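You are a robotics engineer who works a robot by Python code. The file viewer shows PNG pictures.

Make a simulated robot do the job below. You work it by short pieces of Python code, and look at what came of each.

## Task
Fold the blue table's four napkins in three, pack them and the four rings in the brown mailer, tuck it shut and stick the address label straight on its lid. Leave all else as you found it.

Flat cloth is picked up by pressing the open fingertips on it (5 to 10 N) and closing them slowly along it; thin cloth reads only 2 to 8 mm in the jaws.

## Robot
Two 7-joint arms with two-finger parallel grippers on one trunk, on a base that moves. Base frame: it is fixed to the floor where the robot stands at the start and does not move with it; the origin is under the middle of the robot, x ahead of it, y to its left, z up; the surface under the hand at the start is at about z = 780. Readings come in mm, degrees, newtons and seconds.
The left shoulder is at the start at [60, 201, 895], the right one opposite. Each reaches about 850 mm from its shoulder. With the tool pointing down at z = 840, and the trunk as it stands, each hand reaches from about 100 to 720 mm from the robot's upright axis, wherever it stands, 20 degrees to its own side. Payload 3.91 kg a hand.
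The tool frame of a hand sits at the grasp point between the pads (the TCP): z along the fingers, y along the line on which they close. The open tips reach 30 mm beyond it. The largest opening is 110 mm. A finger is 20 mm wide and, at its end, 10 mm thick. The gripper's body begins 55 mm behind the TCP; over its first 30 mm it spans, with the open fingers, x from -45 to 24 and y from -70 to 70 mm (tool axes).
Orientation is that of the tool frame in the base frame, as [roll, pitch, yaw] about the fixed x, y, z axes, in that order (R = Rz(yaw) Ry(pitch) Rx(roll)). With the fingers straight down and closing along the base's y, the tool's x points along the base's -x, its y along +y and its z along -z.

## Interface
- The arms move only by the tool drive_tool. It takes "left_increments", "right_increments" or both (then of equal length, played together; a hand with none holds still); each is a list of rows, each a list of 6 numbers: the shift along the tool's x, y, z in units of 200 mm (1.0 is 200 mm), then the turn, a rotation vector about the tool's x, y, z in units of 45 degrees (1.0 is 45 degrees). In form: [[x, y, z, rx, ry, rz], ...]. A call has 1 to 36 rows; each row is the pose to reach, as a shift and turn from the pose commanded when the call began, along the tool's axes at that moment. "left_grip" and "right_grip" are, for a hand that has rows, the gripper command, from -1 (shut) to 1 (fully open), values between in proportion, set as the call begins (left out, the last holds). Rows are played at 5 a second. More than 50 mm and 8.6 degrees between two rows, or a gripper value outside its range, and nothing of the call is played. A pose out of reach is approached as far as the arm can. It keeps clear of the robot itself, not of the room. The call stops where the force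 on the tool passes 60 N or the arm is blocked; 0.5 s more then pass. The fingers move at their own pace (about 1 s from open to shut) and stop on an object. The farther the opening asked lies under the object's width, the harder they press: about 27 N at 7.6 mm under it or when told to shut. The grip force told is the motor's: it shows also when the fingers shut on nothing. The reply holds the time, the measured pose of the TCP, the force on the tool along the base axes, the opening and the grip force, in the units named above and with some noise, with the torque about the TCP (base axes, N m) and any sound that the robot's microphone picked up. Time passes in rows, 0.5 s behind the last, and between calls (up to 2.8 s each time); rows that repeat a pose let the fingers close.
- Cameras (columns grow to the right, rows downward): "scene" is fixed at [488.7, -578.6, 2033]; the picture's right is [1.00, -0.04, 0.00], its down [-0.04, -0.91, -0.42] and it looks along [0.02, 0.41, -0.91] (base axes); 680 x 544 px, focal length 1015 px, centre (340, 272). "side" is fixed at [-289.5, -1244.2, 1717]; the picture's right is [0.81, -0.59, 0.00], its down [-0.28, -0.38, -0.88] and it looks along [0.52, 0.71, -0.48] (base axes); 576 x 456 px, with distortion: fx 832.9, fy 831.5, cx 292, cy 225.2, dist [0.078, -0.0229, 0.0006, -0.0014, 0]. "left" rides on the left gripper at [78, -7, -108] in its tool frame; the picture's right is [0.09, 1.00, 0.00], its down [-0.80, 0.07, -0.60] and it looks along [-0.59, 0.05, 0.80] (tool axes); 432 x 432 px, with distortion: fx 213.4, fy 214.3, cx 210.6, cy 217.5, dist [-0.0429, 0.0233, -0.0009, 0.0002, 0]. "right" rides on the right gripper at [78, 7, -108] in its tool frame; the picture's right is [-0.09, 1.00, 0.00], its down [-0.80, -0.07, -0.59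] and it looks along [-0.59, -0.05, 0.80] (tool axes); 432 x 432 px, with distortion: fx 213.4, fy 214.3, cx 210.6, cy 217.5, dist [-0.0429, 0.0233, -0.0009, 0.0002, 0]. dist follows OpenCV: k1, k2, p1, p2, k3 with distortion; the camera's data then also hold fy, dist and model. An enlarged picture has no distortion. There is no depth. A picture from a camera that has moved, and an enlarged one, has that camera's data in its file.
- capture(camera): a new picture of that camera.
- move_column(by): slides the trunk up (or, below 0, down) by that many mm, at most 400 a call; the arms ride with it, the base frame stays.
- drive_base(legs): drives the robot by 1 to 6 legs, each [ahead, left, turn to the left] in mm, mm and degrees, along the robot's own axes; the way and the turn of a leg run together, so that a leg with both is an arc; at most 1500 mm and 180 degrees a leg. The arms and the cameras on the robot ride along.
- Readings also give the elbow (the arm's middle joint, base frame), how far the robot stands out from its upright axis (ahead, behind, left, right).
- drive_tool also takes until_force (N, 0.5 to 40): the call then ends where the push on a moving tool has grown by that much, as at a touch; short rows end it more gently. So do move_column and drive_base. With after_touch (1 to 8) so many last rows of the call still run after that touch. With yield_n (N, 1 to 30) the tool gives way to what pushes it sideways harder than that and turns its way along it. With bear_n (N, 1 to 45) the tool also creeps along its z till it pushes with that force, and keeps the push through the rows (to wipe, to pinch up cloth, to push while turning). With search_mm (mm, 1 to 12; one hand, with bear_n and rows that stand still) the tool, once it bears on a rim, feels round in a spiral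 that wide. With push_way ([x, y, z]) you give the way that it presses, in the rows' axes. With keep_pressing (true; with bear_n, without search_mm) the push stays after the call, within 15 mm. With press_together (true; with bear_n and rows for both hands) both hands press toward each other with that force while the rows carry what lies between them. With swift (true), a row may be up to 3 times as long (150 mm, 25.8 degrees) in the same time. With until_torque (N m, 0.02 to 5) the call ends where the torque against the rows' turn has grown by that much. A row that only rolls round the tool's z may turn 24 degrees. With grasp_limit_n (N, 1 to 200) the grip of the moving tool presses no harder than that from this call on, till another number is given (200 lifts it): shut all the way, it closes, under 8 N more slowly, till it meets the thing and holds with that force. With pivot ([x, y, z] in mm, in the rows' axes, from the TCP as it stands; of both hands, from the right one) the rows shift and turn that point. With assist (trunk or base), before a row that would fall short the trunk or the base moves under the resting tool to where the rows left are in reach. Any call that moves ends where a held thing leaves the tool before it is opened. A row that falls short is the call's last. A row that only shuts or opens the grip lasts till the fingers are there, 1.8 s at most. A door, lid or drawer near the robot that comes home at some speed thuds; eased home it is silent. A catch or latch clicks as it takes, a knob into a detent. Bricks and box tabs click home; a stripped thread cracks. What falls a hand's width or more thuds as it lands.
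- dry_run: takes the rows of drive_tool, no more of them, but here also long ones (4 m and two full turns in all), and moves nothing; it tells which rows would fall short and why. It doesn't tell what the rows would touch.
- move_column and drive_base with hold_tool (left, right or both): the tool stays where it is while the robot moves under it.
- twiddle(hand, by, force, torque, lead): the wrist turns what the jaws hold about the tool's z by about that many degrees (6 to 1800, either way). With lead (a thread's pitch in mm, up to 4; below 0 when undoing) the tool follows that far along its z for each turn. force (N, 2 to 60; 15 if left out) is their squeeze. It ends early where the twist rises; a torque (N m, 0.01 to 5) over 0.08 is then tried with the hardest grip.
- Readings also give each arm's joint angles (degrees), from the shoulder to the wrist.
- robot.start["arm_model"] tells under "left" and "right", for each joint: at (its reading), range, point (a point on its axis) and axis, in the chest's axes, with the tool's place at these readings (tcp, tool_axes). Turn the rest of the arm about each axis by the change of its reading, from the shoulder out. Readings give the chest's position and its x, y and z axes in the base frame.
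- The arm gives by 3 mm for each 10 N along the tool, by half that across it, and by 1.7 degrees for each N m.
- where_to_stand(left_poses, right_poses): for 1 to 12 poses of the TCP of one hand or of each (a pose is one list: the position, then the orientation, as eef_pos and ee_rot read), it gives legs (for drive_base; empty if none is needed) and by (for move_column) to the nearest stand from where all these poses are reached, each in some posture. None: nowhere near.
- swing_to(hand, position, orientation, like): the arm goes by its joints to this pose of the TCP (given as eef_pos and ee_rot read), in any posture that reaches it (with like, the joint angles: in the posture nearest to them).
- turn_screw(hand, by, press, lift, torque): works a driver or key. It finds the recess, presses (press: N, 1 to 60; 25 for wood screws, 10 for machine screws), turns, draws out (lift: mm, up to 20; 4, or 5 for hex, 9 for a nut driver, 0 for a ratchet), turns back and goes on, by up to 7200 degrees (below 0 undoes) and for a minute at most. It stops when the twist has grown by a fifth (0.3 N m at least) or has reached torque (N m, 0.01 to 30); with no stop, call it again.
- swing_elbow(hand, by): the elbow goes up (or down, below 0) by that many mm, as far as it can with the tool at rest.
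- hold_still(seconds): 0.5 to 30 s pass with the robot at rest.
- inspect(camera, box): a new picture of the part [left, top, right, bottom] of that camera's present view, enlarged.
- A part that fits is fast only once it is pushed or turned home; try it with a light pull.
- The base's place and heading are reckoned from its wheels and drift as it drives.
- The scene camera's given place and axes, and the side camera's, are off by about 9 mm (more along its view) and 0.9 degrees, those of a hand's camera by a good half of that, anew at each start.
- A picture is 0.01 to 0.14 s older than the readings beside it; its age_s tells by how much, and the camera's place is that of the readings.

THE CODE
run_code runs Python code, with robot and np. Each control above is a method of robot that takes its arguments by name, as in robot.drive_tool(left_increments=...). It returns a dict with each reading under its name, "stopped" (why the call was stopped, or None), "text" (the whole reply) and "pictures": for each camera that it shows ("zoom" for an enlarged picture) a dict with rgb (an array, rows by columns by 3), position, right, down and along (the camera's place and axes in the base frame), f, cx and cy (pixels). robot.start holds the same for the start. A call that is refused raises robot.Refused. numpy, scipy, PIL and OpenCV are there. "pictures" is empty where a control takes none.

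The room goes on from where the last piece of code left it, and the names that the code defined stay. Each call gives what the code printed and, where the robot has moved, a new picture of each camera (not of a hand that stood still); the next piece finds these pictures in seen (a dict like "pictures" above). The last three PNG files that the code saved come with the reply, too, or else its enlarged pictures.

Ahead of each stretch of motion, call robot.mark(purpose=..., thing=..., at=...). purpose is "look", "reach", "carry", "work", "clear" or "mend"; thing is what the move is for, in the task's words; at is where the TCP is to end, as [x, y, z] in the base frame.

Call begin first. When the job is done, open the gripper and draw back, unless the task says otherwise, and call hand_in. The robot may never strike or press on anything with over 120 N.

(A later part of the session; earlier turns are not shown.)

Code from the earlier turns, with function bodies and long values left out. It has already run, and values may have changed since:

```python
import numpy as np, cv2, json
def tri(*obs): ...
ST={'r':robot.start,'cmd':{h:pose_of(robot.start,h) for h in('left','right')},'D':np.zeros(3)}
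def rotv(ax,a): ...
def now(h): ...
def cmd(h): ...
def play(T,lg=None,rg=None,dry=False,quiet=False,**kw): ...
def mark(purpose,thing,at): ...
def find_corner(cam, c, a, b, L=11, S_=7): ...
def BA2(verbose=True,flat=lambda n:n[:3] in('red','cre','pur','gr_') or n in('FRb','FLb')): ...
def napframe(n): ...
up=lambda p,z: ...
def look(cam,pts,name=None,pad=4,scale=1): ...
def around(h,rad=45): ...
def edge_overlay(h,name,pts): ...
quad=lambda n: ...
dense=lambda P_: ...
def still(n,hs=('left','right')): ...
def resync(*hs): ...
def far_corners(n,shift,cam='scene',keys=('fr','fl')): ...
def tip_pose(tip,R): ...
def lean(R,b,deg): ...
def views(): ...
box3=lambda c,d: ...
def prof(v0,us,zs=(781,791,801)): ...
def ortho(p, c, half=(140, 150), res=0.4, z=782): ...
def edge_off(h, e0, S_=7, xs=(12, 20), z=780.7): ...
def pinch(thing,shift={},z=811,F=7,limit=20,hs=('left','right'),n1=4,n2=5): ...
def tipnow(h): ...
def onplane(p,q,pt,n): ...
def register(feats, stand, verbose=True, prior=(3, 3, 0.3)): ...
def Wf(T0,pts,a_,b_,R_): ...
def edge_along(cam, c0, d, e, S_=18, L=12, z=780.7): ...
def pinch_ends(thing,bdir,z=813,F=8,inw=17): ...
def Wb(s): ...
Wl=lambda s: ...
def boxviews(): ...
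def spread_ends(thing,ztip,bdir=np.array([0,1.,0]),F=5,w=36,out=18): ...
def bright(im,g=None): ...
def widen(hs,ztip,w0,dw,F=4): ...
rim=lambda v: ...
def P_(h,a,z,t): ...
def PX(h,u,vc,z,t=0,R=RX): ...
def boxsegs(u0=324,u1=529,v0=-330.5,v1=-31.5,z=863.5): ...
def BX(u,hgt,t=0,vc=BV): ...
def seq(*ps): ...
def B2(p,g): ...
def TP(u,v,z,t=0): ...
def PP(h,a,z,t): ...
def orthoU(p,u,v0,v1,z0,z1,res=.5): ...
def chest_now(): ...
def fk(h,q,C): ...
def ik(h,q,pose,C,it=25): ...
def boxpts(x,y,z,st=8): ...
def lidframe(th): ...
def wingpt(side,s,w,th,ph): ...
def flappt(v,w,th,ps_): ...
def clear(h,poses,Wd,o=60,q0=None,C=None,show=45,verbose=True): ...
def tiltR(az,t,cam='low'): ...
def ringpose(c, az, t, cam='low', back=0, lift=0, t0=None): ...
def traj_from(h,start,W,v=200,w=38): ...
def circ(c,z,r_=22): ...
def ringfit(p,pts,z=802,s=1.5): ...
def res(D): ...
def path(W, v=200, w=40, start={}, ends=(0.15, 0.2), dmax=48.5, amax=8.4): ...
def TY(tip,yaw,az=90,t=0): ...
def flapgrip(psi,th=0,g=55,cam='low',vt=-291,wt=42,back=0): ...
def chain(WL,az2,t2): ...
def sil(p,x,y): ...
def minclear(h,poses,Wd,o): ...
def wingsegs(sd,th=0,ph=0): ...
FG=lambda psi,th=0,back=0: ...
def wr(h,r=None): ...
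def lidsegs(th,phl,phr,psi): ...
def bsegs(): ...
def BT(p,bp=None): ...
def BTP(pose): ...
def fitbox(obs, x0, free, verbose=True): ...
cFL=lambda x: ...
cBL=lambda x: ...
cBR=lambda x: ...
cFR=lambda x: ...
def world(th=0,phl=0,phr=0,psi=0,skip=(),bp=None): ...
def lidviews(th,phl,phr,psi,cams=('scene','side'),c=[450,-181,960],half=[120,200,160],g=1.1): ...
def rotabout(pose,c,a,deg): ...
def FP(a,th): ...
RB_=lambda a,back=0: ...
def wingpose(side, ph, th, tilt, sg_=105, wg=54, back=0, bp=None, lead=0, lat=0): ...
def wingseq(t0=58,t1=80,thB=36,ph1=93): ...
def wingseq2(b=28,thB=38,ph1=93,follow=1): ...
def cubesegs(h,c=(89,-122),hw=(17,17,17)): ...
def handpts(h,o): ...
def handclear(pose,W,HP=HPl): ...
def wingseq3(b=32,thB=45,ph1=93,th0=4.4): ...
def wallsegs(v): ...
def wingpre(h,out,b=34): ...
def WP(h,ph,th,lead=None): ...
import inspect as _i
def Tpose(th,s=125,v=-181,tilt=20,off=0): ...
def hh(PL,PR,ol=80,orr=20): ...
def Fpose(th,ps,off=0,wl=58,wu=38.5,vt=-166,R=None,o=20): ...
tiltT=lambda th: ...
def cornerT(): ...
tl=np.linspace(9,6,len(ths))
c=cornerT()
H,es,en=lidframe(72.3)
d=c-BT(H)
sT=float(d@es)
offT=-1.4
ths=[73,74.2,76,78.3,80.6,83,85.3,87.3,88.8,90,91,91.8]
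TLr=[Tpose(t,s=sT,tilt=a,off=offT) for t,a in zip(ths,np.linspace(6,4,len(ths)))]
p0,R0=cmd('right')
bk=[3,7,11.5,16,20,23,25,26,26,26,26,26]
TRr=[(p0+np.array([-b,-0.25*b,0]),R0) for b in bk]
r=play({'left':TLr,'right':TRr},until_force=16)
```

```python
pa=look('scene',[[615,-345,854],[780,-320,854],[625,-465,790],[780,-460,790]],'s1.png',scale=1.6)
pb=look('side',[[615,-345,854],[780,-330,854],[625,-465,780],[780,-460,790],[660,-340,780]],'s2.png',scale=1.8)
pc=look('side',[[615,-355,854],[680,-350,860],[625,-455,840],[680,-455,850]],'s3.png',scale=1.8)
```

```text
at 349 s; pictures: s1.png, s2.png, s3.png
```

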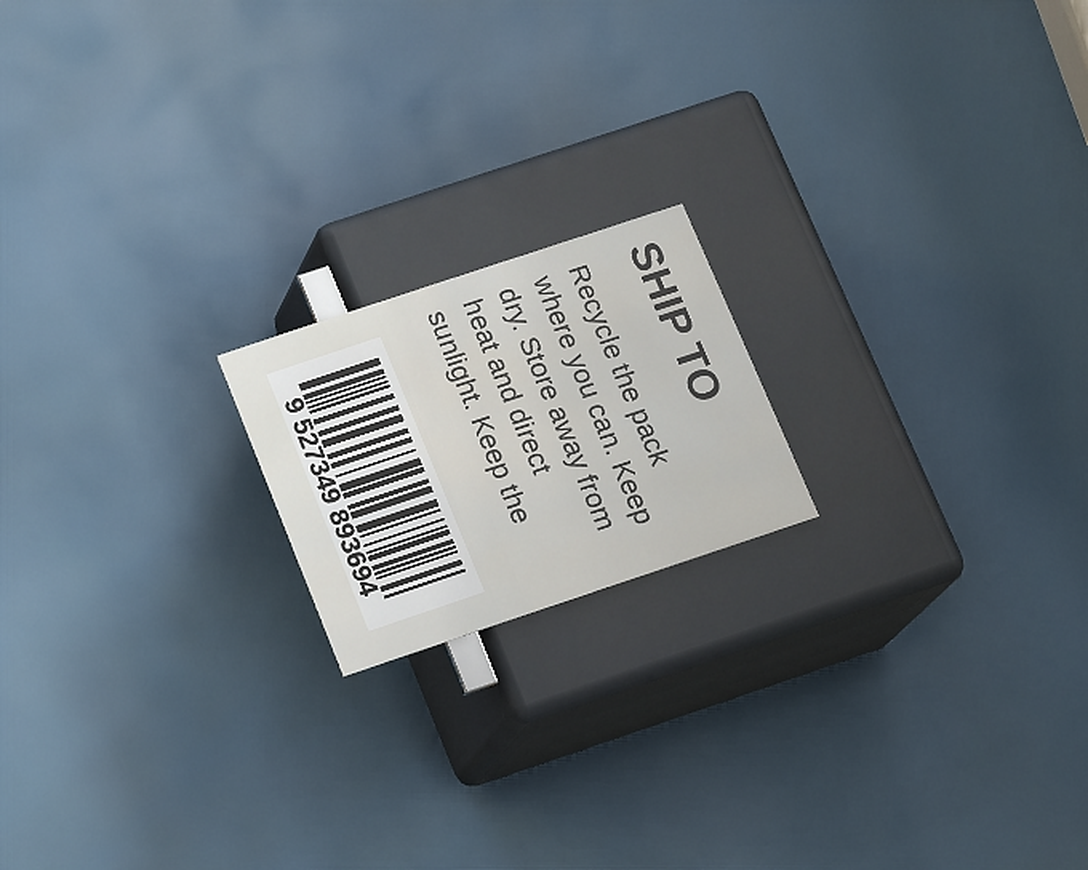

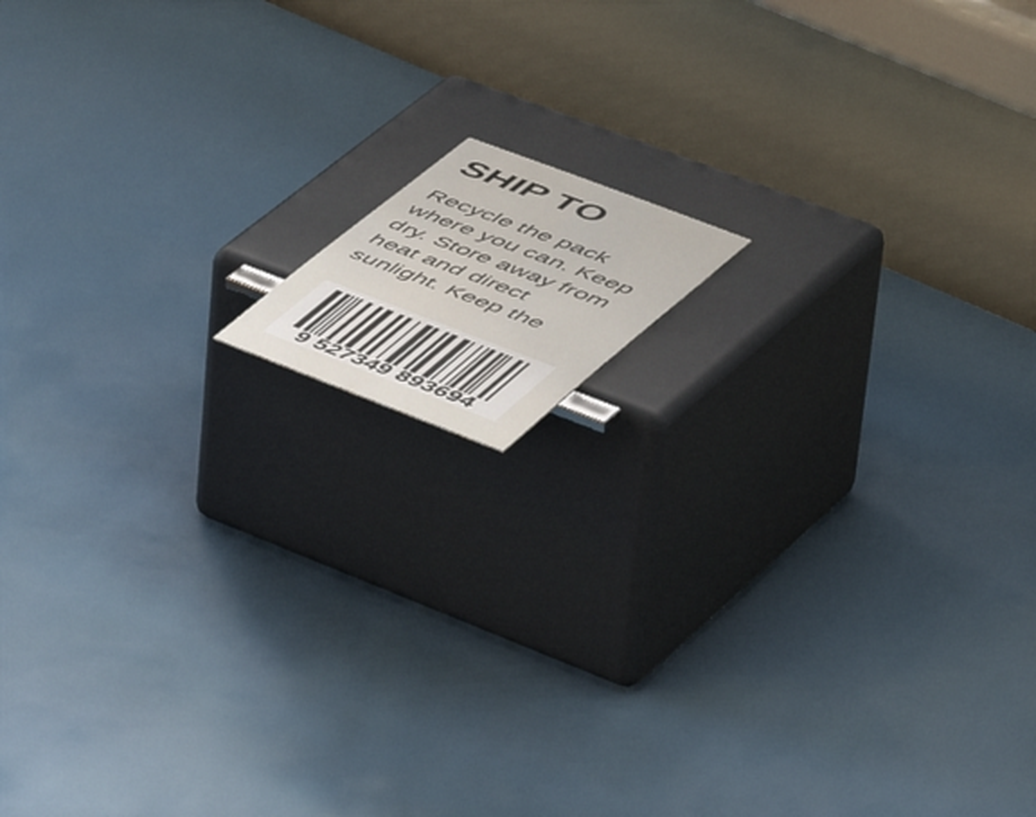

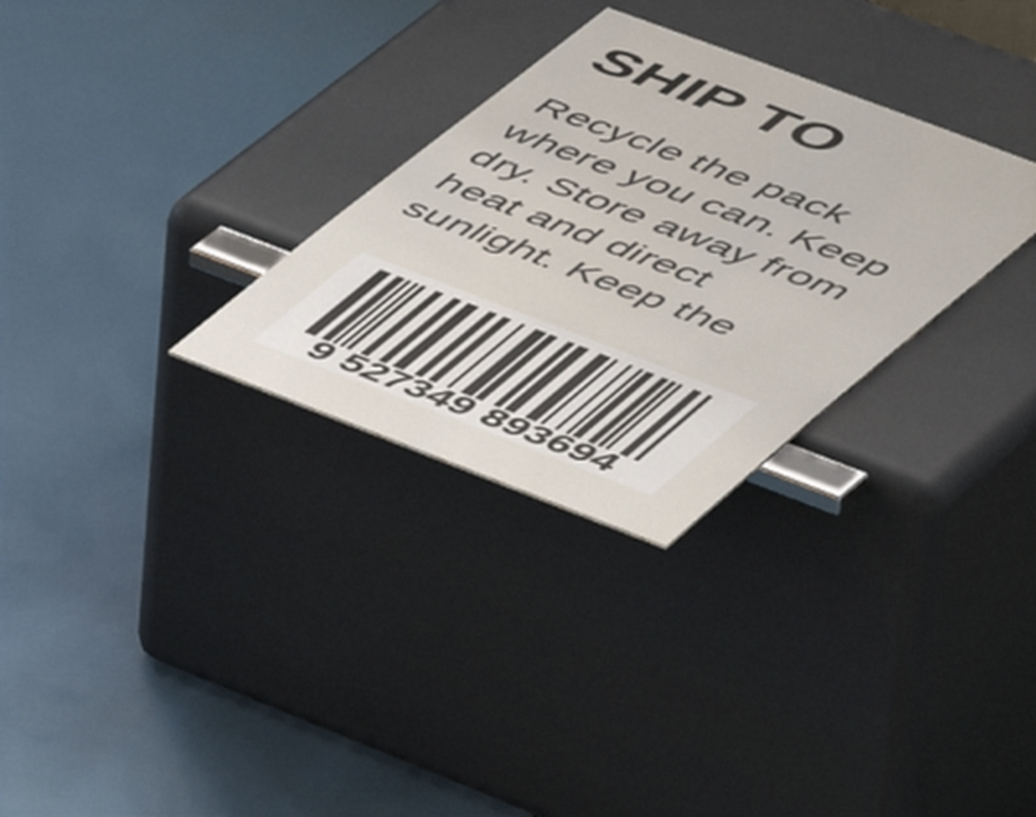

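```python
A=lambda x,y:(pa,x/1.6,y/1.6); Bq=lambda x,y:(pb,x/1.8,y/1.8); Cq=lambda x,y:(pc,x/1.8,y/1.8)
LB={}
LB['NL']=tri(A(217.5,355.5),Bq(214,339),Cq(167,353))
LB['NR']=tri(A(343,676),Bq(502,451),Cq(667,547))
LB['FL']=tri(A(682.5,204.5),Bq(470,138),Cq(608,8))
LB['FR']=tri(A(818.5,516),Bq(751,239))
LB['barL']=tri(A(298,275),Cq(191,250))
LB['barR']=tri(A(465,690),Cq(840,498))
for k,v in LB.items(): print(k,v)
Ln=(LB['NL'][0]+LB['NR'][0])/2; Lf=(LB['FL'][0]+LB['FR'][0])/2
ax=(Lf-Ln); print(Ln,Lf,np.linalg.norm(ax),np.degrees(np.arctan2(ax[1],ax[0]))); ax/=np.linalg.norm(ax)
print('bar from end',(LB['barL'][0]-Ln)@ax,(LB['barR'][0]-Ln)@ax)
wd=LB['NL'][0]-LB['NR'][0]; print(np.degrees(np.arctan2(-wd[0],wd[1])))
print({k:(v.min(0),v.max(0)) for k,v in handpts('right',24).items()})
```

```text
NL (array([ 624.8, -365.4,  853.4]), [0.1, 0.1, 0.2])
NR (array([ 631.7, -441.2,  853.8]), [0.1, 0.2, 0.1])
FL (array([ 738.2, -354.9,  854.5]), [0.2, 0.0, 0.2])
FR (array([ 745.2, -430.5,  854.9]), [0.2, 0.2])
barL (array([ 648. , -351.4,  853.4]), [0.1, 0.1])
barR (array([ 657.2, -450.3,  853.6]), [0.2, 0.2])
[ 628.3 -403.3  853.6] [ 741.7 -392.7  854.7] 113.90700134643568 5.342200068606039
bar from end 24.422478890642306 24.45952171283352
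5.175856263459834
{'finger': (array([-10., -30., -55.]), array([10., 30., 30.])), 'body': (array([ -45.,  -56., -100.]), array([ 24.,  56., -55.])), 'camera': (array([  24. ,   -5.3, -139.1]), array([104.1,  20.7, -86. ])), 'link': (array([ -40.,  -40., -190.]), array([  40.,   40., -100.]))}
at 349 s; pictures: none, as the robot has not moved
```

```python
p0,R0=cmd('left'); print(p0, now('left')[0])
rows_=[(p0+np.array([0,0,-d]),R0) for d in (1.2,2.4,3.5,4.5,5.5)]
mark('work','mailer lid',rows_[-1][0])
r=play({'left':rows_},until_force=7)
print(r['text'].split('chest axes')[-1]); print(wr('left'),cmd('left')[0])
p=look('side',[[315,-335,850],[380,-335,870],[315,-270,870],[330,-335,840]],'s2.png',scale=1.3)
```

```text
[ 426.4 -181.   890.6] [ 425.6 -181.9  892.5]
t 350.4 stopped stopped in row 5 (left hand): the force on the tool changed by as much as was asked; the commanded pose now lies on the row's line, as far along as the tool got base [-33.3, -195.4, 9.7] chest z 814.8
  left [ 425.3 -182.   892.3] z-ax [0.07, -0.0, -1.0] F [ 0.1  0.6 -0.2] open 79.8 grip 0.0 elb [ 140.  -27. 1117.] q [-45, 37, -20, 68, -8, 83, 30]
  right [ 272.1 -181.3  894.8] z-ax [0.78, 0.28, -0.56] F [1.4 0.3 0.3] open 19.7 grip 0.1 elb [  -6. -501. 1133.] q [-52, 0, 9, 131, -75, 41, 87]
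  > left joints allow a turn about the tool's z of: [220.0, -170.0]
  > stopped in row 5 (left hand): the force on the tool changed by as much as was asked; the commanded pose now lies on the row's line, as far along as the tool got
: [[0.9864, 0.1644, -0.0013], [-0.1644, 0.9864, 0.0004], [0.0013, -0.0001, 1.0]]
stopped in row 5 (left hand): the force on the tool changed by as much as was asked; the commanded pose now lies on the row's line, as far along as the tool got
([0.1, 0.59, -0.2], [-0.072, -0.008, 0.0]) [ 425.3 -182.   892.3]
at 350 s; pictures: scene, side, s2.png
```

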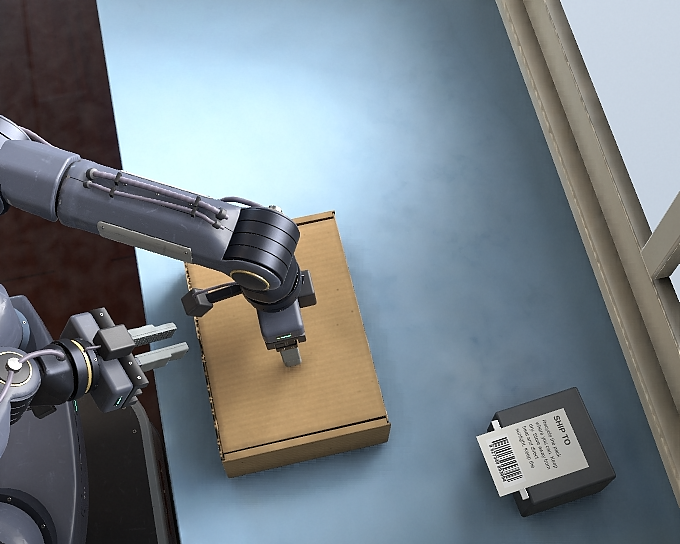

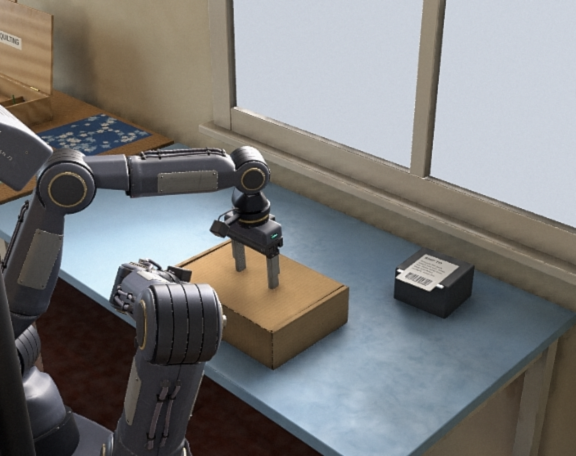

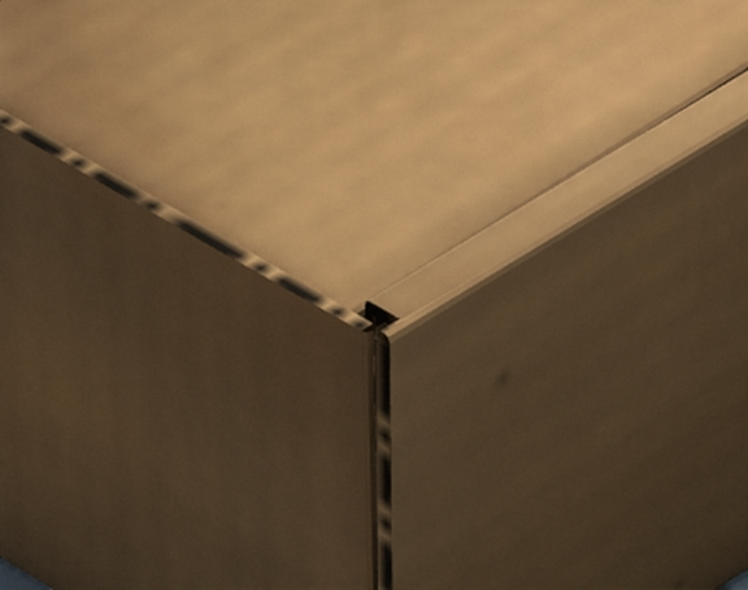

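```python
LY=5.3
def RL(yaw=0,pitch=0,roll=90):
    # fingers along +u turned by yaw, pitched down, rolled so that the camera is on the right
    R=tiltR(180+yaw,90-pitch,'low')
    return rotv(R[:,2],-roll)@R
print(RL(0,0,90))
axL=np.array([np.cos(np.radians(LY)),np.sin(np.radians(LY)),0])
Ln=np.array([628.3,-403.3,853.8])
pre=tip_pose(Ln-22*axL,RL(LY,1))
WR=[tip_pose(np.array([318,-265,912.]),RL(14,36,14)),
    tip_pose(np.array([410,-385,915.]),RL(8,30,48)),
    tip_pose(np.array([520,-418,882.]),RL(6,13,80)),
    tip_pose(Ln-55*axL+[0,0,3],RL(LY,3)),pre]
hov=tip_pose(np.array([478,-181,935.]),tiltR(180,10,'low'))
p0,R0=cmd('left')
TR=path({'right':WR},v=190,w=38,ends=(0.15,0.15))['right']
TLr=path({'left':[(p0+[2,0,25],R0),hov]},v=60,w=38)['left']
TLr=TLr+[TLr[-1]]*(len(TR)-len(TLr))
W=world(90,90,90,90)
clear('right',TR,W,o=24); print(hh(TLr,TR,80,24))
for i,x in enumerate(TR): print(i,np.round(x[0]+30*x[1][:,2],0))
play({'left':TLr,'right':TR},dry=True)
# the later placing pose
place=tip_pose(np.array([386,-181,880.]),RL(0,10))
q=clear('right',TR+path({'right':[tip_pose(np.array([600,-400,900.]),RL(5,10)),tip_pose(np.array([440,-250,905.]),RL(1,10)),place]},start={'right':pre})['right'],W,o=0)
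```

```text
[[-0. -0.  1.]
 [-1.  0. -0.]
 [-0. -1. -0.]]
right 16 rows ikerr 0.2 q end [53, 96, 105, 108, -164, 53, -43] qmin [-50, -16, -33, 108, -164, 9, -43] qmax [59, 96, 105, 131, -60, 53, 78] elbow [ 197. -625.  692.] 
     [('elbow', 'table', -153, 15), ('forearm', 'table', -132, 15), ('body', 'table', 19, 15), ('finger', 'dispenser', 19, 15), ('wrist', 'table', 21, 15), ('finger', 'box', 25, 0), ('finger', 'flap', 29, 0), ('finger', 'lid', 32, 0), ('link', 'table', 36, 15), ('finger', 'wing right', 38, 4), ('body', 'box', 38, 15), ('wrist', 'box', 41, 15)]
(np.float64(67.9), 0, 'camera', 'body')
0 [ 299. -191.  887.]
1 [ 306. -221.  901.]
2 [ 314. -253.  911.]
3 [ 326. -283.  912.]
4 [ 345. -316.  913.]
5 [ 369. -349.  913.]
6 [ 395. -374.  914.]
7 [ 418. -389.  915.]
8 [ 440. -400.  912.]
9 [ 463. -408.  905.]
10 [ 486. -414.  896.]
11 [ 510. -418.  886.]
12 [ 536. -416.  874.]
13 [ 565. -410.  859.]
14 [ 590. -407.  855.]
15 [ 606. -405.  854.]
16 rows: every row is in reach
right 27 rows ikerr 0.2 q end [4, 63, 80, 129, -140, 115, 11] qmin [-50, -16, -33, 105, -164, 9, -45] qmax [59, 96, 109, 131, -60, 115, 78] elbow [ 293. -459.  953.] 
     [('elbow', 'table', -153, 15), ('forearm', 'table', -132, 15), ('body', 'box', 1, 24), ('body', 'lid', 1, 23), ('body', 'wing right', 3, 21), ('body', 'flap', 3, 23), ('finger', 'lid', 7, 26), ('finger', 'box', 12, 26), ('finger', 'flap', 12, 26), ('finger', 'dispenser', 17, 15), ('body', 'table', 19, 15), ('wrist', 'table', 21, 15), ('link', 'box', 25, 22), ('link', 'flap', 25, 22), ('link', 'lid', 26, 21), ('link', 'wing right', 27, 21), ('finger', 'wing right', 31, 20), ('wrist', 'box', 33, 20), ('link', 'table', 36, 15), ('wrist', 'flap', 38, 20), ('wrist', 'lid', 39, 20), ('wrist', 'wing right', 42, 20), ('forearm',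 'box', 42, 20)]
at 350 s; pictures: scene, side
```

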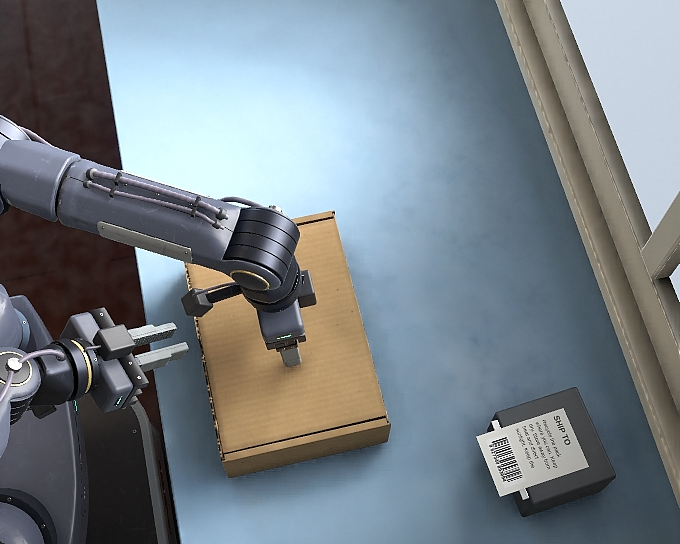

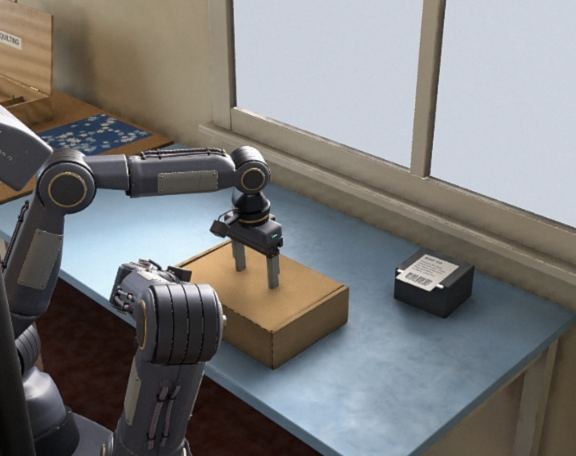

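```python
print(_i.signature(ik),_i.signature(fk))
C=chest_now(); qn=np.array(ST['r']['right_joint angles'],float)
out=ik('right',*cmd('right'),qn,C); print([type(x) for x in out], out[0], out[1])
o2=fk('right',qn,C); print([np.shape(x) for x in o2]); print(o2[2])
print([j['range'] for j in robot.start['arm_model']['right']['joints']] if 'joints' in robot.start['arm_model']['right'] else robot.start['arm_model']['right'])
```

```text
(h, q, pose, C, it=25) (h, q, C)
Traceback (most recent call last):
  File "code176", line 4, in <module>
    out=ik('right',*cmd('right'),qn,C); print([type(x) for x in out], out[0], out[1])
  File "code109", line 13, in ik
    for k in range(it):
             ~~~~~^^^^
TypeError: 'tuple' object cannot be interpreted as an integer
at 350 s; pictures: none, as the robot has not moved
```

```python
out=ik('right',qn,cmd('right'),C); print(out)
o2=fk('right',qn,C); print([np.shape(x) for x in o2]); print(o2[2]); print(o2[3])
print(robot.start['arm_model']['right'])
```

```text
(array([-51.4,   0.2,   8.5, 131.1, -75.2,  41. ,  87.3]), np.float64(0.010789191333447998))
[(3,), (3, 3), (7, 3), (7, 3)]
[[  -6.4 -329.8  663.9]
 [  -6.6 -384.9  815. ]
 [  -6.5 -419.5  910.4]
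 [  -6.5 -500.3 1132.8]
 [  30.9 -416.6 1093.5]
 [ 110.7 -238.5 1010.1]
 [ 165.4 -218.6  971.1]]
[[ 0.   0.3 -0.9]
 [-0.8  0.6  0.2]
 [ 0.  -0.3  0.9]
 [-0.9  0.5  0.2]
 [ 0.4  0.8 -0.4]
 [-0.5 -0.1 -0.8]
 [ 0.8  0.3 -0.6]]
{'at': [-1.38, -6.37, 4.31, 93.08, -19.55, 94.97, 4.19], 'range': [[-129.0, 129.0], [-84.0, 118.0], [-147.0, 147.0], [2.0, 152.0], [-164.0, 164.0], [-115.0, 115.0], [-172.0, 172.0]], 'point': [[59.0, -145.8, -150.8], [58.8, -200.9, 0.4], [47.5, -235.7, 95.0], [21.0, -316.8, 315.7], [120.1, -309.4, 324.5], [330.9, -293.8, 343.4], [331.1, -293.9, 273.4]], 'axis': [[0.0012, 0.3424, -0.9396], [-0.0246, 0.9393, 0.3422], [-0.112, -0.3428, 0.9327], [-0.0991, 0.9378, 0.3327], [0.9934, 0.0735, 0.0888], [-0.0737, 0.9973, -0.0006], [0.0023, -0.0004, -1.0]], 'slides': [False, False, False, False, False, False, False], 'tcp': [331.4, -293.9, 138.4], 'tool_axes': [[-1.0, -0.0006, -0.0023], [-0.0006, 1.0, -0.0004], [0.0023, -0.0004, -1.0]]}
at 350 s; pictures: none, as the robot has not moved
```

```python
LIM=np.array(robot.start['arm_model']['right']['range'])
P1=tip_pose(Ln-60*axL+[0,0,12],RL(LY,5))
grip=tip_pose(Ln+18*axL,RL(LY,1))
peel=tip_pose(Ln+10*axL+[0,0,22],RL(LY,10))
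carry=[tip_pose(np.array([600,-395,915.]),RL(5,14)),tip_pose(np.array([490,-310,945.]),RL(3,20)),tip_pose(np.array([395,-205,925.]),RL(0,16)),place]
seq=path({'right':[pre,grip]},start={'right':P1})['right']+path({'right':[peel]+carry},start={'right':grip})['right']
rng=np.random.default_rng(1); sols=[]
for k in range(260):
    q=rng.uniform(LIM[:,0]*0.8,LIM[:,1]*0.8); q[3]=100
    for _ in range(3): q,e=ik('right',q,P1,C)
    if e<0.5:
        el=fk('right',q,C)[2][3]
        if el[2]>900 and el[1]<-330 and not any(np.abs(q-s).max()<9 for s in sols): sols.append(q)
sols.sort(key=lambda q:(np.sign(q[5]),-fk('right',q,C)[2][3][1]))
for q0 in sols:
    q=q0.copy(); Q=[];E=[];em=0
    for ps_ in seq:
        q,e=ik('right',q,ps_,C); Q.append(q);E.append(fk('right',q,C)[2][3]); em=max(em,e)
    Q=np.array(Q);E=np.array(E)
    marg=np.minimum(Q-LIM[:,0],LIM[:,1]-Q).min(0)
    print(q0.round(0).astype(int),'elb',fk('right',q0,C)[2][3].round(0),'end',Q[-1].round(0).astype(int),'minmarg',marg.min().round(0),'j',marg.argmin()+1,'elbmin z',E[:,2].min().round(0),'min|j6|',np.abs(Q[:,5]).min().round(0),'err',round(em,1))
```

```text
[-43  37 -60 115 -21 -49 -65] elb [ 142. -348. 1117.] end [-115   74  -87  129    4   -9  -38] minmarg 13.0 j 1 elbmin z 1005.0 min|j6| 0.0 err 0.1
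[-34  30 -47 115 -19 -46 -76] elb [ 134. -395. 1122.] end [-115   71  -86  129   21  -10  -55] minmarg 13.0 j 1 elbmin z 1018.0 min|j6| 0.0 err 0.2
[-27  27 -37 115 -17 -44 -83] elb [ 131. -423. 1122.] end [-115   68  -84  129   33  -11  -69] minmarg 13.0 j 1 elbmin z 1030.0 min|j6| 0.0 err 0.2
[-14  24 -21 115 -14 -43 -92] elb [ 127. -459. 1117.] end [-113   61  -79  129   53  -17  -93] minmarg 13.0 j 1 elbmin z 1061.0 min|j6| 0.0 err 0.1
[ -7  23 -12 115 -12 -42 -97] elb [ 125. -477. 1112.] end [-111   52  -73  129   63  -25 -107] minmarg 13.0 j 1 elbmin z 1071.0 min|j6| 1.0 err 0.2
[   1   23   -2  115  -10  -41 -102] elb [ 124. -494. 1107.] end [ -96   34  -49  129   68  -46 -124] minmarg 6.0 j 7 elbmin z 1070.0 min|j6| 12.0 err 0.2
[  11   23   10  115   -7  -41 -109] elb [ 123. -517. 1098.] end [ -66   25  -13  129   66  -63 -132] minmarg 1.0 j 7 elbmin z 1058.0 min|j6| 14.0 err 0.2
[  25   25   27  115   -4  -40 -119] elb [ 122. -547. 1082.] end [ -57   24   -2  129   65  -67 -134] minmarg 0.0 j 7 elbmin z 1036.0 min|j6| 16.0 err 0.2
[  39   30   46  115    2  -40 -133] elb [ 123. -586. 1053.] end [ -58   24   -3  129   65  -67 -134] minmarg 0.0 j 7 elbmin z 1000.0 min|j6| 19.0 err 0.2
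[  46   34   55  115    6  -40 -142] elb [ 125. -609. 1031.] end [ -57   24   -3  129   65  -67 -134] minmarg 0.0 j 7 elbmin z 976.0 min|j6| 22.0 err 0.2
[  51   39   64  115   10  -41 -151] elb [ 127. -630. 1005.] end [ -57   24   -2  129   65  -67 -134] minmarg 0.0 j 7 elbmin z 950.0 min|j6| 24.0 err 0.2
[-127  -42 -112  115   12  -42 -157] elb [ 129. -641.  988.] end [-104   40  -60  129   67  -38 -119] minmarg 1.0 j 1 elbmin z 879.0 min|j6| 27.0 err 38.1
[  54   45   71  115   13  -42 -161] elb [ 131. -649.  975.] end [ -56   24   -1  129   65  -67 -134] minmarg 0.0 j 7 elbmin z 922.0 min|j6| 24.0 err 0.2
[-123  -51 -103  115   17  -44 -171] elb [ 137. -665.  938.] end [-104   41  -60  129   67  -38 -118] minmarg 1.0 j 7 elbmin z 876.0 min|j6| 27.0 err 38.0
[  57   51   78  114   17  -44 -172] elb [ 137. -666.  937.] end [ -56   24   -1  129   65  -67 -134] minmarg 0.0 j 7 elbmin z 892.0 min|j6| 25.0 err 0.2
[-37  32 -51 114 160  47 107] elb [ 136. -382. 1121.] end [-115   77  -89  129  164   10  164] minmarg 0.0 j 5 elbmin z 988.0 min|j6| 0.0 err 0.2
[-30  28 -41 114 162  45 100] elb [ 132. -412. 1122.] end [-115   77  -89  129  164   10  164] minmarg 0.0 j 5 elbmin z 988.0 min|j6| 0.0 err 0.2
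[-123  -50 -104  114 -164   44   10] elb [ 136. -663.  944.] end [-104   40  -60  129 -113   38   61] minmarg 0.0 j 5 elbmin z 784.0 min|j6| 27.0 err 29.8
[  57   53   79  115 -163   45    5] elb [ 139. -669.  926.] end [   4   63   81  129 -140  115   11] minmarg 0.0 j 5 elbmin z 668.0 min|j6| 50.0 err 0.2
[-122  -57  -97  114 -161   46    0] elb [ 143. -675.  904.] end [-104   40  -60  129 -113   38   61] minmarg 0.0 j 5 elbmin z 761.0 min|j6| 27.0 err 29.7
at 350 s; pictures: none, as the robot has not moved
```

```python
def sim(q0,seq,h='right',pr=False):
    q=np.array(q0,float); Q=[];E=[];em=0
    for ps_ in seq:
        q,e=ik(h,q,ps_,C); Q.append(q);E.append(fk(h,q,C)[2][3]); em=max(em,e)
    Q=np.array(Q);E=np.array(E)
    marg=np.minimum(Q-LIM[:,0],LIM[:,1]-Q).min(0)
    print(np.round(q0).astype(int),'end',Q[-1].round(0).astype(int),'elb',E[-1].round(0),'minmarg',marg.min().round(0),'j',marg.argmin()+1,'elb z min',E[:,2].min().round(0),'min|j6|',np.abs(Q[:,5]).min().round(0),'max step',np.abs(np.diff(Q,axis=0)).max().round(0),'err',round(em,1))
    if pr: print(Q.round(0).astype(int))
    return Q
P1=tip_pose(Ln-50*axL+[0,0,22],RL(LY,6))
carry=[tip_pose(np.array([590,-385,922.]),RL(3,9)),tip_pose(np.array([490,-290,934.]),RL(0,7)),tip_pose(np.array([395,-205,925.]),RL(0,7)),tip_pose(np.array([384,-183,900.]),RL(0,9)),place]
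peel=tip_pose(Ln+10*axL+[0,0,22],RL(LY,8))
s1=path({'right':[pre,grip]},start={'right':P1})['right']; s2=path({'right':[peel]+carry},start={'right':grip})['right']
print(minclear('right',s2[3:],W,0))
for q0 in ([-14,24,-21,115,-14,-43,-92],[-7,23,-12,115,-12,-42,-97],[1,23,-2,115,-10,-41,-102],[11,23,10,115,-7,-41,-109],[25,25,27,115,-4,-40,-119]):
    q1,e=ik('right',np.array(q0,float),P1,C)
    Q=sim(q1,s1+s2)
    sw=[fk('right',qn+(q1-qn)*t,C)[:2] for t in np.linspace(0,1,21)]
    print('    swing',minclear('right',sw,W,20))
q1,e=ik('right',np.array([1,23,-2,115,-10,-41,-102],float),P1,C)
for t in np.linspace(0,1,11):
    p,R,P,_=fk('right',qn+(q1-qn)*t,C); print(round(t,1),(p+30*R[:,2]).round(0),R[:,2].round(2),'x',R[:,0].round(2),'cam',(p+R@[86,8,-121]).round(0))
```

```text
[('finger', 'lid', 7, 9), ('finger', 'box', 12, 9), ('finger', 'flap', 12, 9), ('body', 'box', 20, 6), ('body', 'flap', 22, 6), ('body', 'lid', 23, 5), ('body', 'wing right', 25, 2)]
[-15  24 -21 112 -13 -38 -92] end [ -79   27  -28  129   67  -57 -129] elb [  23. -347. 1150.] minmarg 23.0 j 4 elb z min 1081.0 min|j6| 25.0 max step 12.0 err 0.2
    swing [('finger', 'lid', 0, 6), ('camera', 'wing right', 0, 11), ('body', 'lid', 0, 13), ('finger', 'box', 1, 4), ('camera', 'box', 1, 12), ('finger', 'wing right', 1, 17), ('body', 'wing right', 1, 16), ('body', 'box', 1, 16), ('finger', 'flap', 1, 4), ('camera', 'lid', 1, 11), ('camera', 'flap', 1, 11), ('body', 'flap', 2, 11), ('link', 'box', 3, 16), ('link', 'lid', 3, 15), ('link', 'wing right', 4, 15), ('finger', 'R2', 14, 10), ('link', 'flap', 15, 11), ('wrist', 'box', 21, 17), ('finger', 'R3', 22, 13), ('body', 'R4', 23, 15), ('finger', 'R1', 26, 9), ('wrist', 'lid', 29, 16)]
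[ -8  23 -12 112 -11 -38 -97] end [ -67   25  -14  129   66  -63 -132] elb [  49. -367. 1148.] minmarg 23.0 j 4 elb z min 1077.0 min|j6| 25.0 max step 11.0 err 0.2
    swing [('finger', 'wing right', 0, 17), ('finger', 'lid', 0, 9), ('finger', 'flap', 1, 7), ('camera', 'box', 1, 13), ('camera', 'flap', 1, 11), ('finger', 'box', 1, 6), ('body', 'box', 1, 17), ('body', 'flap', 1, 10), ('body', 'lid', 1, 15), ('body', 'wing right', 1, 16), ('camera', 'wing right', 1, 12), ('camera', 'lid', 1, 12), ('link', 'box', 3, 16), ('link', 'wing right', 5, 16), ('link', 'lid', 6, 16), ('finger', 'R2', 18, 10), ('link', 'flap', 18, 11), ('wrist', 'box', 23, 17), ('body', 'R4', 24, 15), ('finger', 'R3', 26, 13), ('finger', 'R1', 27, 9)]
[   0   22   -2  112   -9  -37 -103] end [ -56   24   -1  129   65  -67 -135] elb [  72. -383. 1144.] minmarg 23.0 j 4 elb z min 1070.0 min|j6| 25.0 max step 10.0 err 0.2
    swing [('body', 'wing right', 0, 16), ('camera', 'box', 0, 11), ('finger', 'lid', 1, 7), ('finger', 'wing right', 1, 17), ('camera', 'wing right', 1, 11), ('finger', 'flap', 1, 6), ('finger', 'box', 1, 5), ('body', 'lid', 1, 15), ('body', 'flap', 1, 11), ('body', 'box', 1, 11), ('camera', 'lid', 2, 12), ('camera', 'flap', 2, 11), ('link', 'box', 5, 16), ('link', 'wing right', 6, 16), ('link', 'lid', 6, 16), ('link', 'flap', 20, 12), ('finger', 'R2', 21, 10), ('wrist', 'box', 24, 17), ('body', 'R4', 26, 15), ('finger', 'R1', 27, 9)]
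[  10   23   10  112   -6  -36 -110] end [ -44   25   13  129   64  -72 -137] elb [  96. -398. 1137.] minmarg 23.0 j 4 elb z min 1058.0 min|j6| 26.0 max step 10.0 err 0.2
    swing [('finger', 'lid', 0, 7), ('camera', 'box', 1, 12), ('body', 'wing right', 1, 17), ('finger', 'box', 1, 7), ('camera', 'lid', 1, 13), ('body', 'lid', 1, 16), ('finger', 'wing right', 1, 17), ('finger', 'flap', 1, 6), ('camera', 'wing right', 1, 12), ('body', 'box', 1, 18), ('camera', 'flap', 2, 12), ('body', 'flap', 2, 12), ('link', 'box', 5, 17), ('link', 'wing right', 8, 16), ('link', 'lid', 8, 16), ('link', 'flap', 21, 12), ('finger', 'R2', 25, 11), ('finger', 'R1', 25, 10), ('wrist', 'box', 25, 17), ('body', 'R4', 27, 15)]
[  23   24   27  112   -1  -36 -120] end [ -29   27   30  129   62  -79 -140] elb [ 128. -417. 1123.] minmarg 23.0 j 4 elb z min 1036.0 min|j6| 27.0 max step 9.0 err 0.2
    swing [('finger', 'lid', 0, 9), ('finger', 'box', 0, 5), ('camera', 'box', 0, 12), ('body', 'box', 0, 17), ('camera', 'lid', 1, 11), ('camera', 'flap', 1, 11), ('body', 'lid', 1, 12), ('finger', 'wing right', 1, 18), ('finger', 'flap', 1, 7), ('body', 'wing right', 1, 17), ('camera', 'wing right', 1, 13), ('body', 'flap', 2, 12), ('link', 'box', 6, 17), ('link', 'lid', 8, 16), ('link', 'wing right', 8, 16), ('link', 'flap', 19, 12), ('finger', 'R1', 22, 10), ('wrist', 'box', 25, 17), ('body', 'R4', 28, 15), ('finger', 'R2', 28, 11)]
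0.0 [ 294. -172.  879.] [ 0.8  0.3 -0.6] x [-0.5 -0.2 -0.8] cam [ 129. -224.  892.]
0.1 [ 305. -164.  859.] [ 0.7  0.3 -0.6] x [-0.5 -0.4 -0.8] cam [ 151. -239.  887.]
0.2 [ 320. -157.  847.] [ 0.6  0.4 -0.7] x [-0.5 -0.5 -0.7] cam [ 179. -254.  882.]
0.3 [ 340. -153.  843.] [ 0.6  0.5 -0.7] x [-0.3 -0.6 -0.7] cam [ 214. -268.  876.]
0.4 [ 368. -155.  844.] [ 0.6  0.5 -0.6] x [-0.2 -0.6 -0.7] cam [ 254. -283.  870.]
0.5 [ 403. -165.  849.] [ 0.6  0.6 -0.5] x [-0.  -0.7 -0.7] cam [ 297. -302.  865.]
0.6 [ 442. -186.  857.] [ 0.7  0.6 -0.5] x [ 0.1 -0.7 -0.7] cam [ 340. -327.  862.]
0.7 [ 484. -221.  865.] [ 0.8  0.5 -0.4] x [ 0.2 -0.8 -0.6] cam [ 379. -361.  863.]
0.8 [ 523. -271.  871.] [ 0.9  0.4 -0.3] x [ 0.3 -0.9 -0.5] cam [ 411. -404.  867.]
0.9 [ 556. -333.  875.] [ 0.9  0.3 -0.2] x [ 0.2 -0.9 -0.2] cam [ 431. -454.  875.]
1.0 [ 579. -408.  876.] [ 1.   0.1 -0.1] x [ 0.1 -1.  -0. ] cam [ 436. -508.  884.]
at 350 s; pictures: none, as the robot has not moved
```

```python
for (tipM,yaw,pit,roll) in [([400,-410,915.],-10,55,60),([410,-420,915.],-15,55,70),([420,-420,910.],-10,50,75),([390,-420,915.],-20,60,55)]:
    M=tip_pose(np.array(tipM),RL(yaw,pit,roll))
    WR=[tip_pose(np.array([318,-265,908.]),RL(10,40,14)),M]
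    TR=path({'right':WR},v=190,w=40,ends=(0.15,0.2))['right']
    Q=sim(qn,TR); qm=Q[-1]
    print(len(TR),minclear('right',TR,W,24)[:3])
    q1,e=ik('right',np.array([1,23,-2,115,-10,-41,-102],float),P1,C)
    for qs in ([-15,24,-21,112,-13,-38,-92],[0,22,-2,112,-9,-37,-103]):
        q1,e=ik('right',np.array(qs,float),P1,C)
        sw=[fk('right',qm+(q1-qm)*t,C)[:2] for t in np.linspace(0,1,21)]
        print('    swing',minclear('right',sw,W,24)[:3], 'zmin',min((p+30*R[:,2])[2] for p,R in sw).round(0),'vmax',max((p+30*R[:,2])[1] for p,R in sw).round(0))
```

```text
[-52   0   9 131 -75  41  87] end [-40  -3 -20 104 -41  58 -20] elb [ -19. -510. 1129.] minmarg 22.0 j 4 elb z min 1111.0 min|j6| 42.0 max step 16.0 err 0.1
9 [('finger', 'box', 24, 0), ('finger', 'flap', 28, 0)]
    swing [('finger', 'box', 6, 11), ('body', 'box', 12, 13), ('finger', 'lid', 17, 10)] zmin 876.0 vmax -351.0
    swing [('finger', 'box', 2, 13), ('finger', 'wing right', 7, 11), ('finger', 'lid', 7, 11)] zmin 876.0 vmax -338.0
[-52   0   9 131 -75  41  87] end [-39   0 -20 102 -43  59 -25] elb [  -8. -502. 1132.] minmarg 22.0 j 4 elb z min 1111.0 min|j6| 42.0 max step 15.0 err 0.2
10 [('finger', 'box', 24, 0), ('finger', 'flap', 28, 0)]
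    swing [('finger', 'box', 10, 11), ('body', 'box', 13, 13), ('finger', 'wing right', 21, 11)] zmin 874.0 vmax -355.0
    swing [('finger', 'box', 1, 12), ('body', 'box', 9, 13), ('finger', 'wing right', 9, 11)] zmin 876.0 vmax -342.0
[-52   0   9 131 -75  41  87] end [-40  -2 -22 106 -46  50 -32] elb [ -16. -508. 1130.] minmarg 22.0 j 4 elb z min 1111.0 min|j6| 42.0 max step 14.0 err 0.2
11 [('finger', 'box', 24, 0), ('finger', 'flap', 28, 0)]
    swing [('finger', 'box', 13, 10), ('body', 'box', 16, 12), ('finger', 'wing right', 24, 11)] zmin 876.0 vmax -356.0
    swing [('finger', 'box', 2, 11), ('body', 'box', 11, 13), ('finger', 'lid', 12, 11)] zmin 876.0 vmax -343.0
[-52   0   9 131 -75  41  87] end [-39   0 -18 100 -41  66  -7] elb [  -7. -501. 1132.] minmarg 22.0 j 4 elb z min 1112.0 min|j6| 42.0 max step 13.0 err 0.0
9 [('finger', 'box', 23, 0), ('finger', 'flap', 28, 0)]
    swing [('finger', 'box', 6, 11), ('body', 'box', 9, 13), ('finger', 'wing right', 17, 11)] zmin 870.0 vmax -353.0
    swing [('finger', 'box', 0, 12), ('body', 'box', 5, 14), ('finger', 'wing right', 5, 11)] zmin 873.0 vmax -340.0
at 350 s; pictures: none, as the robot has not moved
```

```python
import itertools,io,contextlib
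P1=tip_pose(Ln-48*axL+[0,0,26],RL(LY,7))
q1,e=ik('right',np.array([-8,23,-12,112,-11,-38,-97],float),P1,C); print(q1.round(0))
Wb={k:W[k] for k in ('box','lid','dispenser')}
res=[]
for tipM,yaw,pit in itertools.product([[470,-450,905],[510,-450,905],[530,-430,905],[480,-430,930]],[-20,-10,0],[35,45]):
    roll=80
    M=tip_pose(np.array(tipM,float),RL(yaw,pit,roll))
    WR=[tip_pose(np.array([322,-265,908.]),RL(10,38,14)),M]
    TR=path({'right':WR},v=190,w=40,ends=(0.15,0.2))['right']
    with contextlib.redirect_stdout(io.StringIO()): Q=sim(qn,TR)
    qm=Q[-1]
    sw=[fk('right',qm+(q1-qm)*t,C)[:2] for t in np.linspace(0,1,13)]
    tp=np.array([p+30*R[:,2] for p,R in sw])
    print(tipM,yaw,pit,qm.round(0).astype(int),'j6min',np.abs(Q[:,5]).min().round(0),minclear('right',TR,Wb,24)[0],minclear('right',sw,Wb,24)[0],'len',np.linalg.norm(np.diff(tp,axis=0),axis=1).sum().round(0),'vmax',tp[:,1].max().round(0))
```

```text
[ -9.  22. -12. 111. -11. -35. -98.]
[470, -450, 905] -20 35 [-33   4 -19 110 -76  40  -5] j6min 40.0 ('finger', 'box', 23, 0) ('finger', 'box', 6, 7) len 225.0 vmax -348.0
[470, -450, 905] -20 45 [-34   6 -21 102 -54  45 -24] j6min 42.0 ('finger', 'box', 23, 0) ('body', 'box', 19, 7) len 190.0 vmax -362.0
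[470, -450, 905] -10 35 [-33   0 -24 112 -68  29 -20] j6min 29.0 ('finger', 'box', 23, 0) ('finger', 'box', 21, 7) len 187.0 vmax -363.0
Traceback (most recent call last):
  File "code181", line 16, in <module>
    print(tipM,yaw,pit,qm.round(0).astype(int),'j6min',np.abs(Q[:,5]).min().round(0),minclear('right',TR,Wb,24)[0],minclear('right',sw,Wb,24)[0],'len',np.linalg.norm(np.diff(tp,axis=0),axis=1).sum().round(0),'vmax',tp[:,1].max().round(0))
                                                                                                                   ~~~~~~~~~~~~~~~~~~~~~~~~~~^^^
IndexError: list index out of range
at 350 s; pictures: none, as the robot has not moved
```

```python
for tipM,yaw,pit in itertools.product([[470,-440,905],[510,-435,905],[530,-425,900]],[-10,0,5],[35,45]):
    roll=80
    M=tip_pose(np.array(tipM,float),RL(yaw,pit,roll))
    WR=[tip_pose(np.array([322,-265,908.]),RL(10,38,14)),M]
    TR=path({'right':WR},v=190,w=40,ends=(0.15,0.2))['right']
    with contextlib.redirect_stdout(io.StringIO()): Q=sim(qn,TR)
    qm=Q[-1]
    sw=[fk('right',qm+(q1-qm)*t,C)[:2] for t in np.linspace(0,1,13)]
    tp=np.array([p+30*R[:,2] for p,R in sw])
    print(tipM,yaw,pit,qm.round(0).astype(int),'j6min',np.abs(Q[:,5]).min().round(0),minclear('right',TR,Wb,24)[:1],minclear('right',sw,Wb,24)[:1],'len',np.linalg.norm(np.diff(tp,axis=0),axis=1).sum().round(0),'vmax',tp[:,1].max().round(0),'zmin',tp[:,2].min().round(0))
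```

```text
[470, -440, 905] -10 35 [-33   1 -22 112 -70  30 -18] j6min 30.0 [('finger', 'box', 23, 0)] [('finger', 'box', 15, 7)] len 191.0 vmax -356.0 zmin 873.0
[470, -440, 905] -10 45 [-35   4 -25 103 -47  39 -40] j6min 39.0 [('finger', 'box', 23, 0)] [('body', 'box', 29, 7)] len 165.0 vmax -370.0 zmin 880.0
[470, -440, 905] 0 35 [-37  -1 -31 112 -51  21 -45] j6min 21.0 [('finger', 'box', 23, 0)] [] len 151.0 vmax -379.0 zmin 880.0
[470, -440, 905] 0 45 [-38   2 -32 103 -32  34 -62] j6min 34.0 [('finger', 'box', 23, 0)] [] len 137.0 vmax -389.0 zmin 880.0
[470, -440, 905] 5 35 [-42  -2 -39 111 -35  19 -65] j6min 19.0 [('finger', 'box', 23, 0)] [] len 135.0 vmax -394.0 zmin 880.0
[470, -440, 905] 5 45 [-40   2 -37 102 -22  33 -76] j6min 33.0 [('finger', 'box', 23, 0)] [] len 126.0 vmax -400.0 zmin 880.0
[510, -435, 905] -10 35 [-30   8 -22 105 -66  28 -21] j6min 28.0 [('finger', 'box', 23, 0)] [('body', 'box', 21, 6)] len 157.0 vmax -360.0 zmin 871.0
[510, -435, 905] -10 45 [-30  11 -22  96 -42  38 -43] j6min 38.0 [('finger', 'box', 23, 0)] [] len 127.0 vmax -376.0 zmin 877.0
[510, -435, 905] 0 35 [-29   6 -25 105 -43  19 -51] j6min 19.0 [('finger', 'box', 23, 0)] [] len 108.0 vmax -386.0 zmin 880.0
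[510, -435, 905] 0 45 [-29   9 -26  96 -26  33 -67] j6min 33.0 [('finger', 'box', 23, 0)] [] len 95.0 vmax -396.0 zmin 880.0
[510, -435, 905] 5 35 [-28   6 -27 104 -22  17 -75] j6min 17.0 [('finger', 'box', 23, 0)] [] len 85.0 vmax -403.0 zmin 880.0
[510, -435, 905] 5 45 [-29   9 -28  95 -16  33 -81] j6min 32.0 [('finger', 'box', 23, 0)] [] len 83.0 vmax -406.0 zmin 880.0
[530, -425, 900] -10 35 [-29  12 -20 102 -66  27 -20] j6min 27.0 [('finger', 'box', 23, 0)] [('body', 'box', 17, 6)] len 145.0 vmax -357.0 zmin 866.0
[530, -425, 900] -10 45 [-28  15 -20  93 -41  37 -43] j6min 37.0 [('finger', 'box', 23, 0)] [('body', 'box', 28, 6)] len 114.0 vmax -373.0 zmin 872.0
[530, -425, 900] 0 35 [-25  10 -21 102 -44  18 -49] j6min 18.0 [('finger', 'box', 23, 0)] [] len 94.0 vmax -381.0 zmin 880.0
[530, -425, 900] 0 45 [-25  13 -22  93 -26  33 -66] j6min 32.0 [('finger', 'box', 23, 0)] [] len 80.0 vmax -393.0 zmin 879.0
[530, -425, 900] 5 35 [-21   9 -19 101 -26  16 -71] j6min 16.0 [('finger', 'box', 23, 0)] [] len 67.0 vmax -399.0 zmin 880.0
[530, -425, 900] 5 45 [-24  13 -23  92 -16  32 -79] j6min 31.0 [('finger', 'box', 23, 0)] [] len 66.0 vmax -403.0 zmin 879.0
at 350 s; pictures: none, as the robot has not moved
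```

```python
M=tip_pose(np.array([495,-430,903.]),RL(4,40,83))
WR=[tip_pose(np.array([322,-265,908.]),RL(10,38,14)),M]
TR=path({'right':WR},v=200,w=42,ends=(0.15,0.3))['right']
Q=sim(qn,TR); clear('right',TR,W,o=24)
p0,R0=cmd('left')
TLr=path({'left':[(p0+[3,0,28],R0),hov]},v=70,w=38)['left']
TLr=TLr+[TLr[-1]]*(len(TR)-len(TLr)); print(len(TR),len(TLr),hh(TLr,TR,80,24))
mark('reach','address label',M[0])
r=play({'left':TLr,'right':TR},rg=26)
qm=np.array(r['right_joint angles'],float); C=chest_now()
q1,e=ik('right',np.array([-8,23,-12,112,-11,-38,-97],float),P1,C); print(q1.round(0))
sw=[fk('right',qm+(q1-qm)*t,C)[:2] for t in np.linspace(0,1,13)]
print(minclear('right',sw,W,26)); print(np.round([p+30*R[:,2] for p,R in sw]))
p=look('side',[[315,-335,850],[380,-335,870],[315,-270,870],[330,-335,840]],'s2.png',scale=1.0)
```

```text
[-52   0   9 131 -75  41  87] end [-33   5 -30 103 -26  25 -73] elb [  18. -485. 1137.] minmarg 22.0 j 4 elb z min 1112.0 min|j6| 25.0 max step 16.0 err 0.1
right 13 rows ikerr 0.1 q end [-33, 5, -30, 103, -26, 25, -73] qmin [-50, -11, -30, 103, -70, 25, -73] qmax [-33, 5, 7, 130, -26, 46, 78] elbow [  18. -485. 1137.] 
     [('finger', 'box', 24, 0), ('finger', 'wing right', 27, 5), ('finger', 'lid', 27, 5), ('finger', 'flap', 28, 0)]
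13 13 (np.float64(67.8), 0, 'camera', 'body')
t 353.5 stopped None base [-33.3, -195.4, 9.7] chest z 814.9
  left [ 473.5 -181.   964.6] z-ax [0.17, -0.0, -0.99] F [ 0.1  0.5 -0.6] open 79.8 grip 0.1 elb [ 163.  -44. 1102.] q [-43, 43, -20, 46, -9, 93, 26]
  right [ 471.9 -432.4  922.9] z-ax [0.77, 0.05, -0.64] F [1.3 0.3 0.2] open 25.8 grip 0.0 elb [  16. -488. 1136.] q [-31, 4, -27, 103, -28, 25, -72]
  > left joints allow a turn about the tool's z of: [210.0, -160.0]
  > right joints allow a turn about the tool's z of: [320.0, -100.0]
[ -9.  22. -12. 111. -11. -35. -98.]
[]
[[ 494. -430.  905.]
 [ 505. -422.  903.]
 [ 516. -414.  901.]
 [ 526. -408.  899.]
 [ 535. -403.  896.]
 [ 543. -399.  894.]
 [ 551. -396.  893.]
 [ 558. -395.  891.]
 [ 564. -394.  889.]
 [ 570. -396.  886.]
 [ 574. -398.  884.]
 [ 578. -402.  882.]
 [ 581. -408.  880.]]
at 353 s; pictures: scene, right, left, side, s2.png
```

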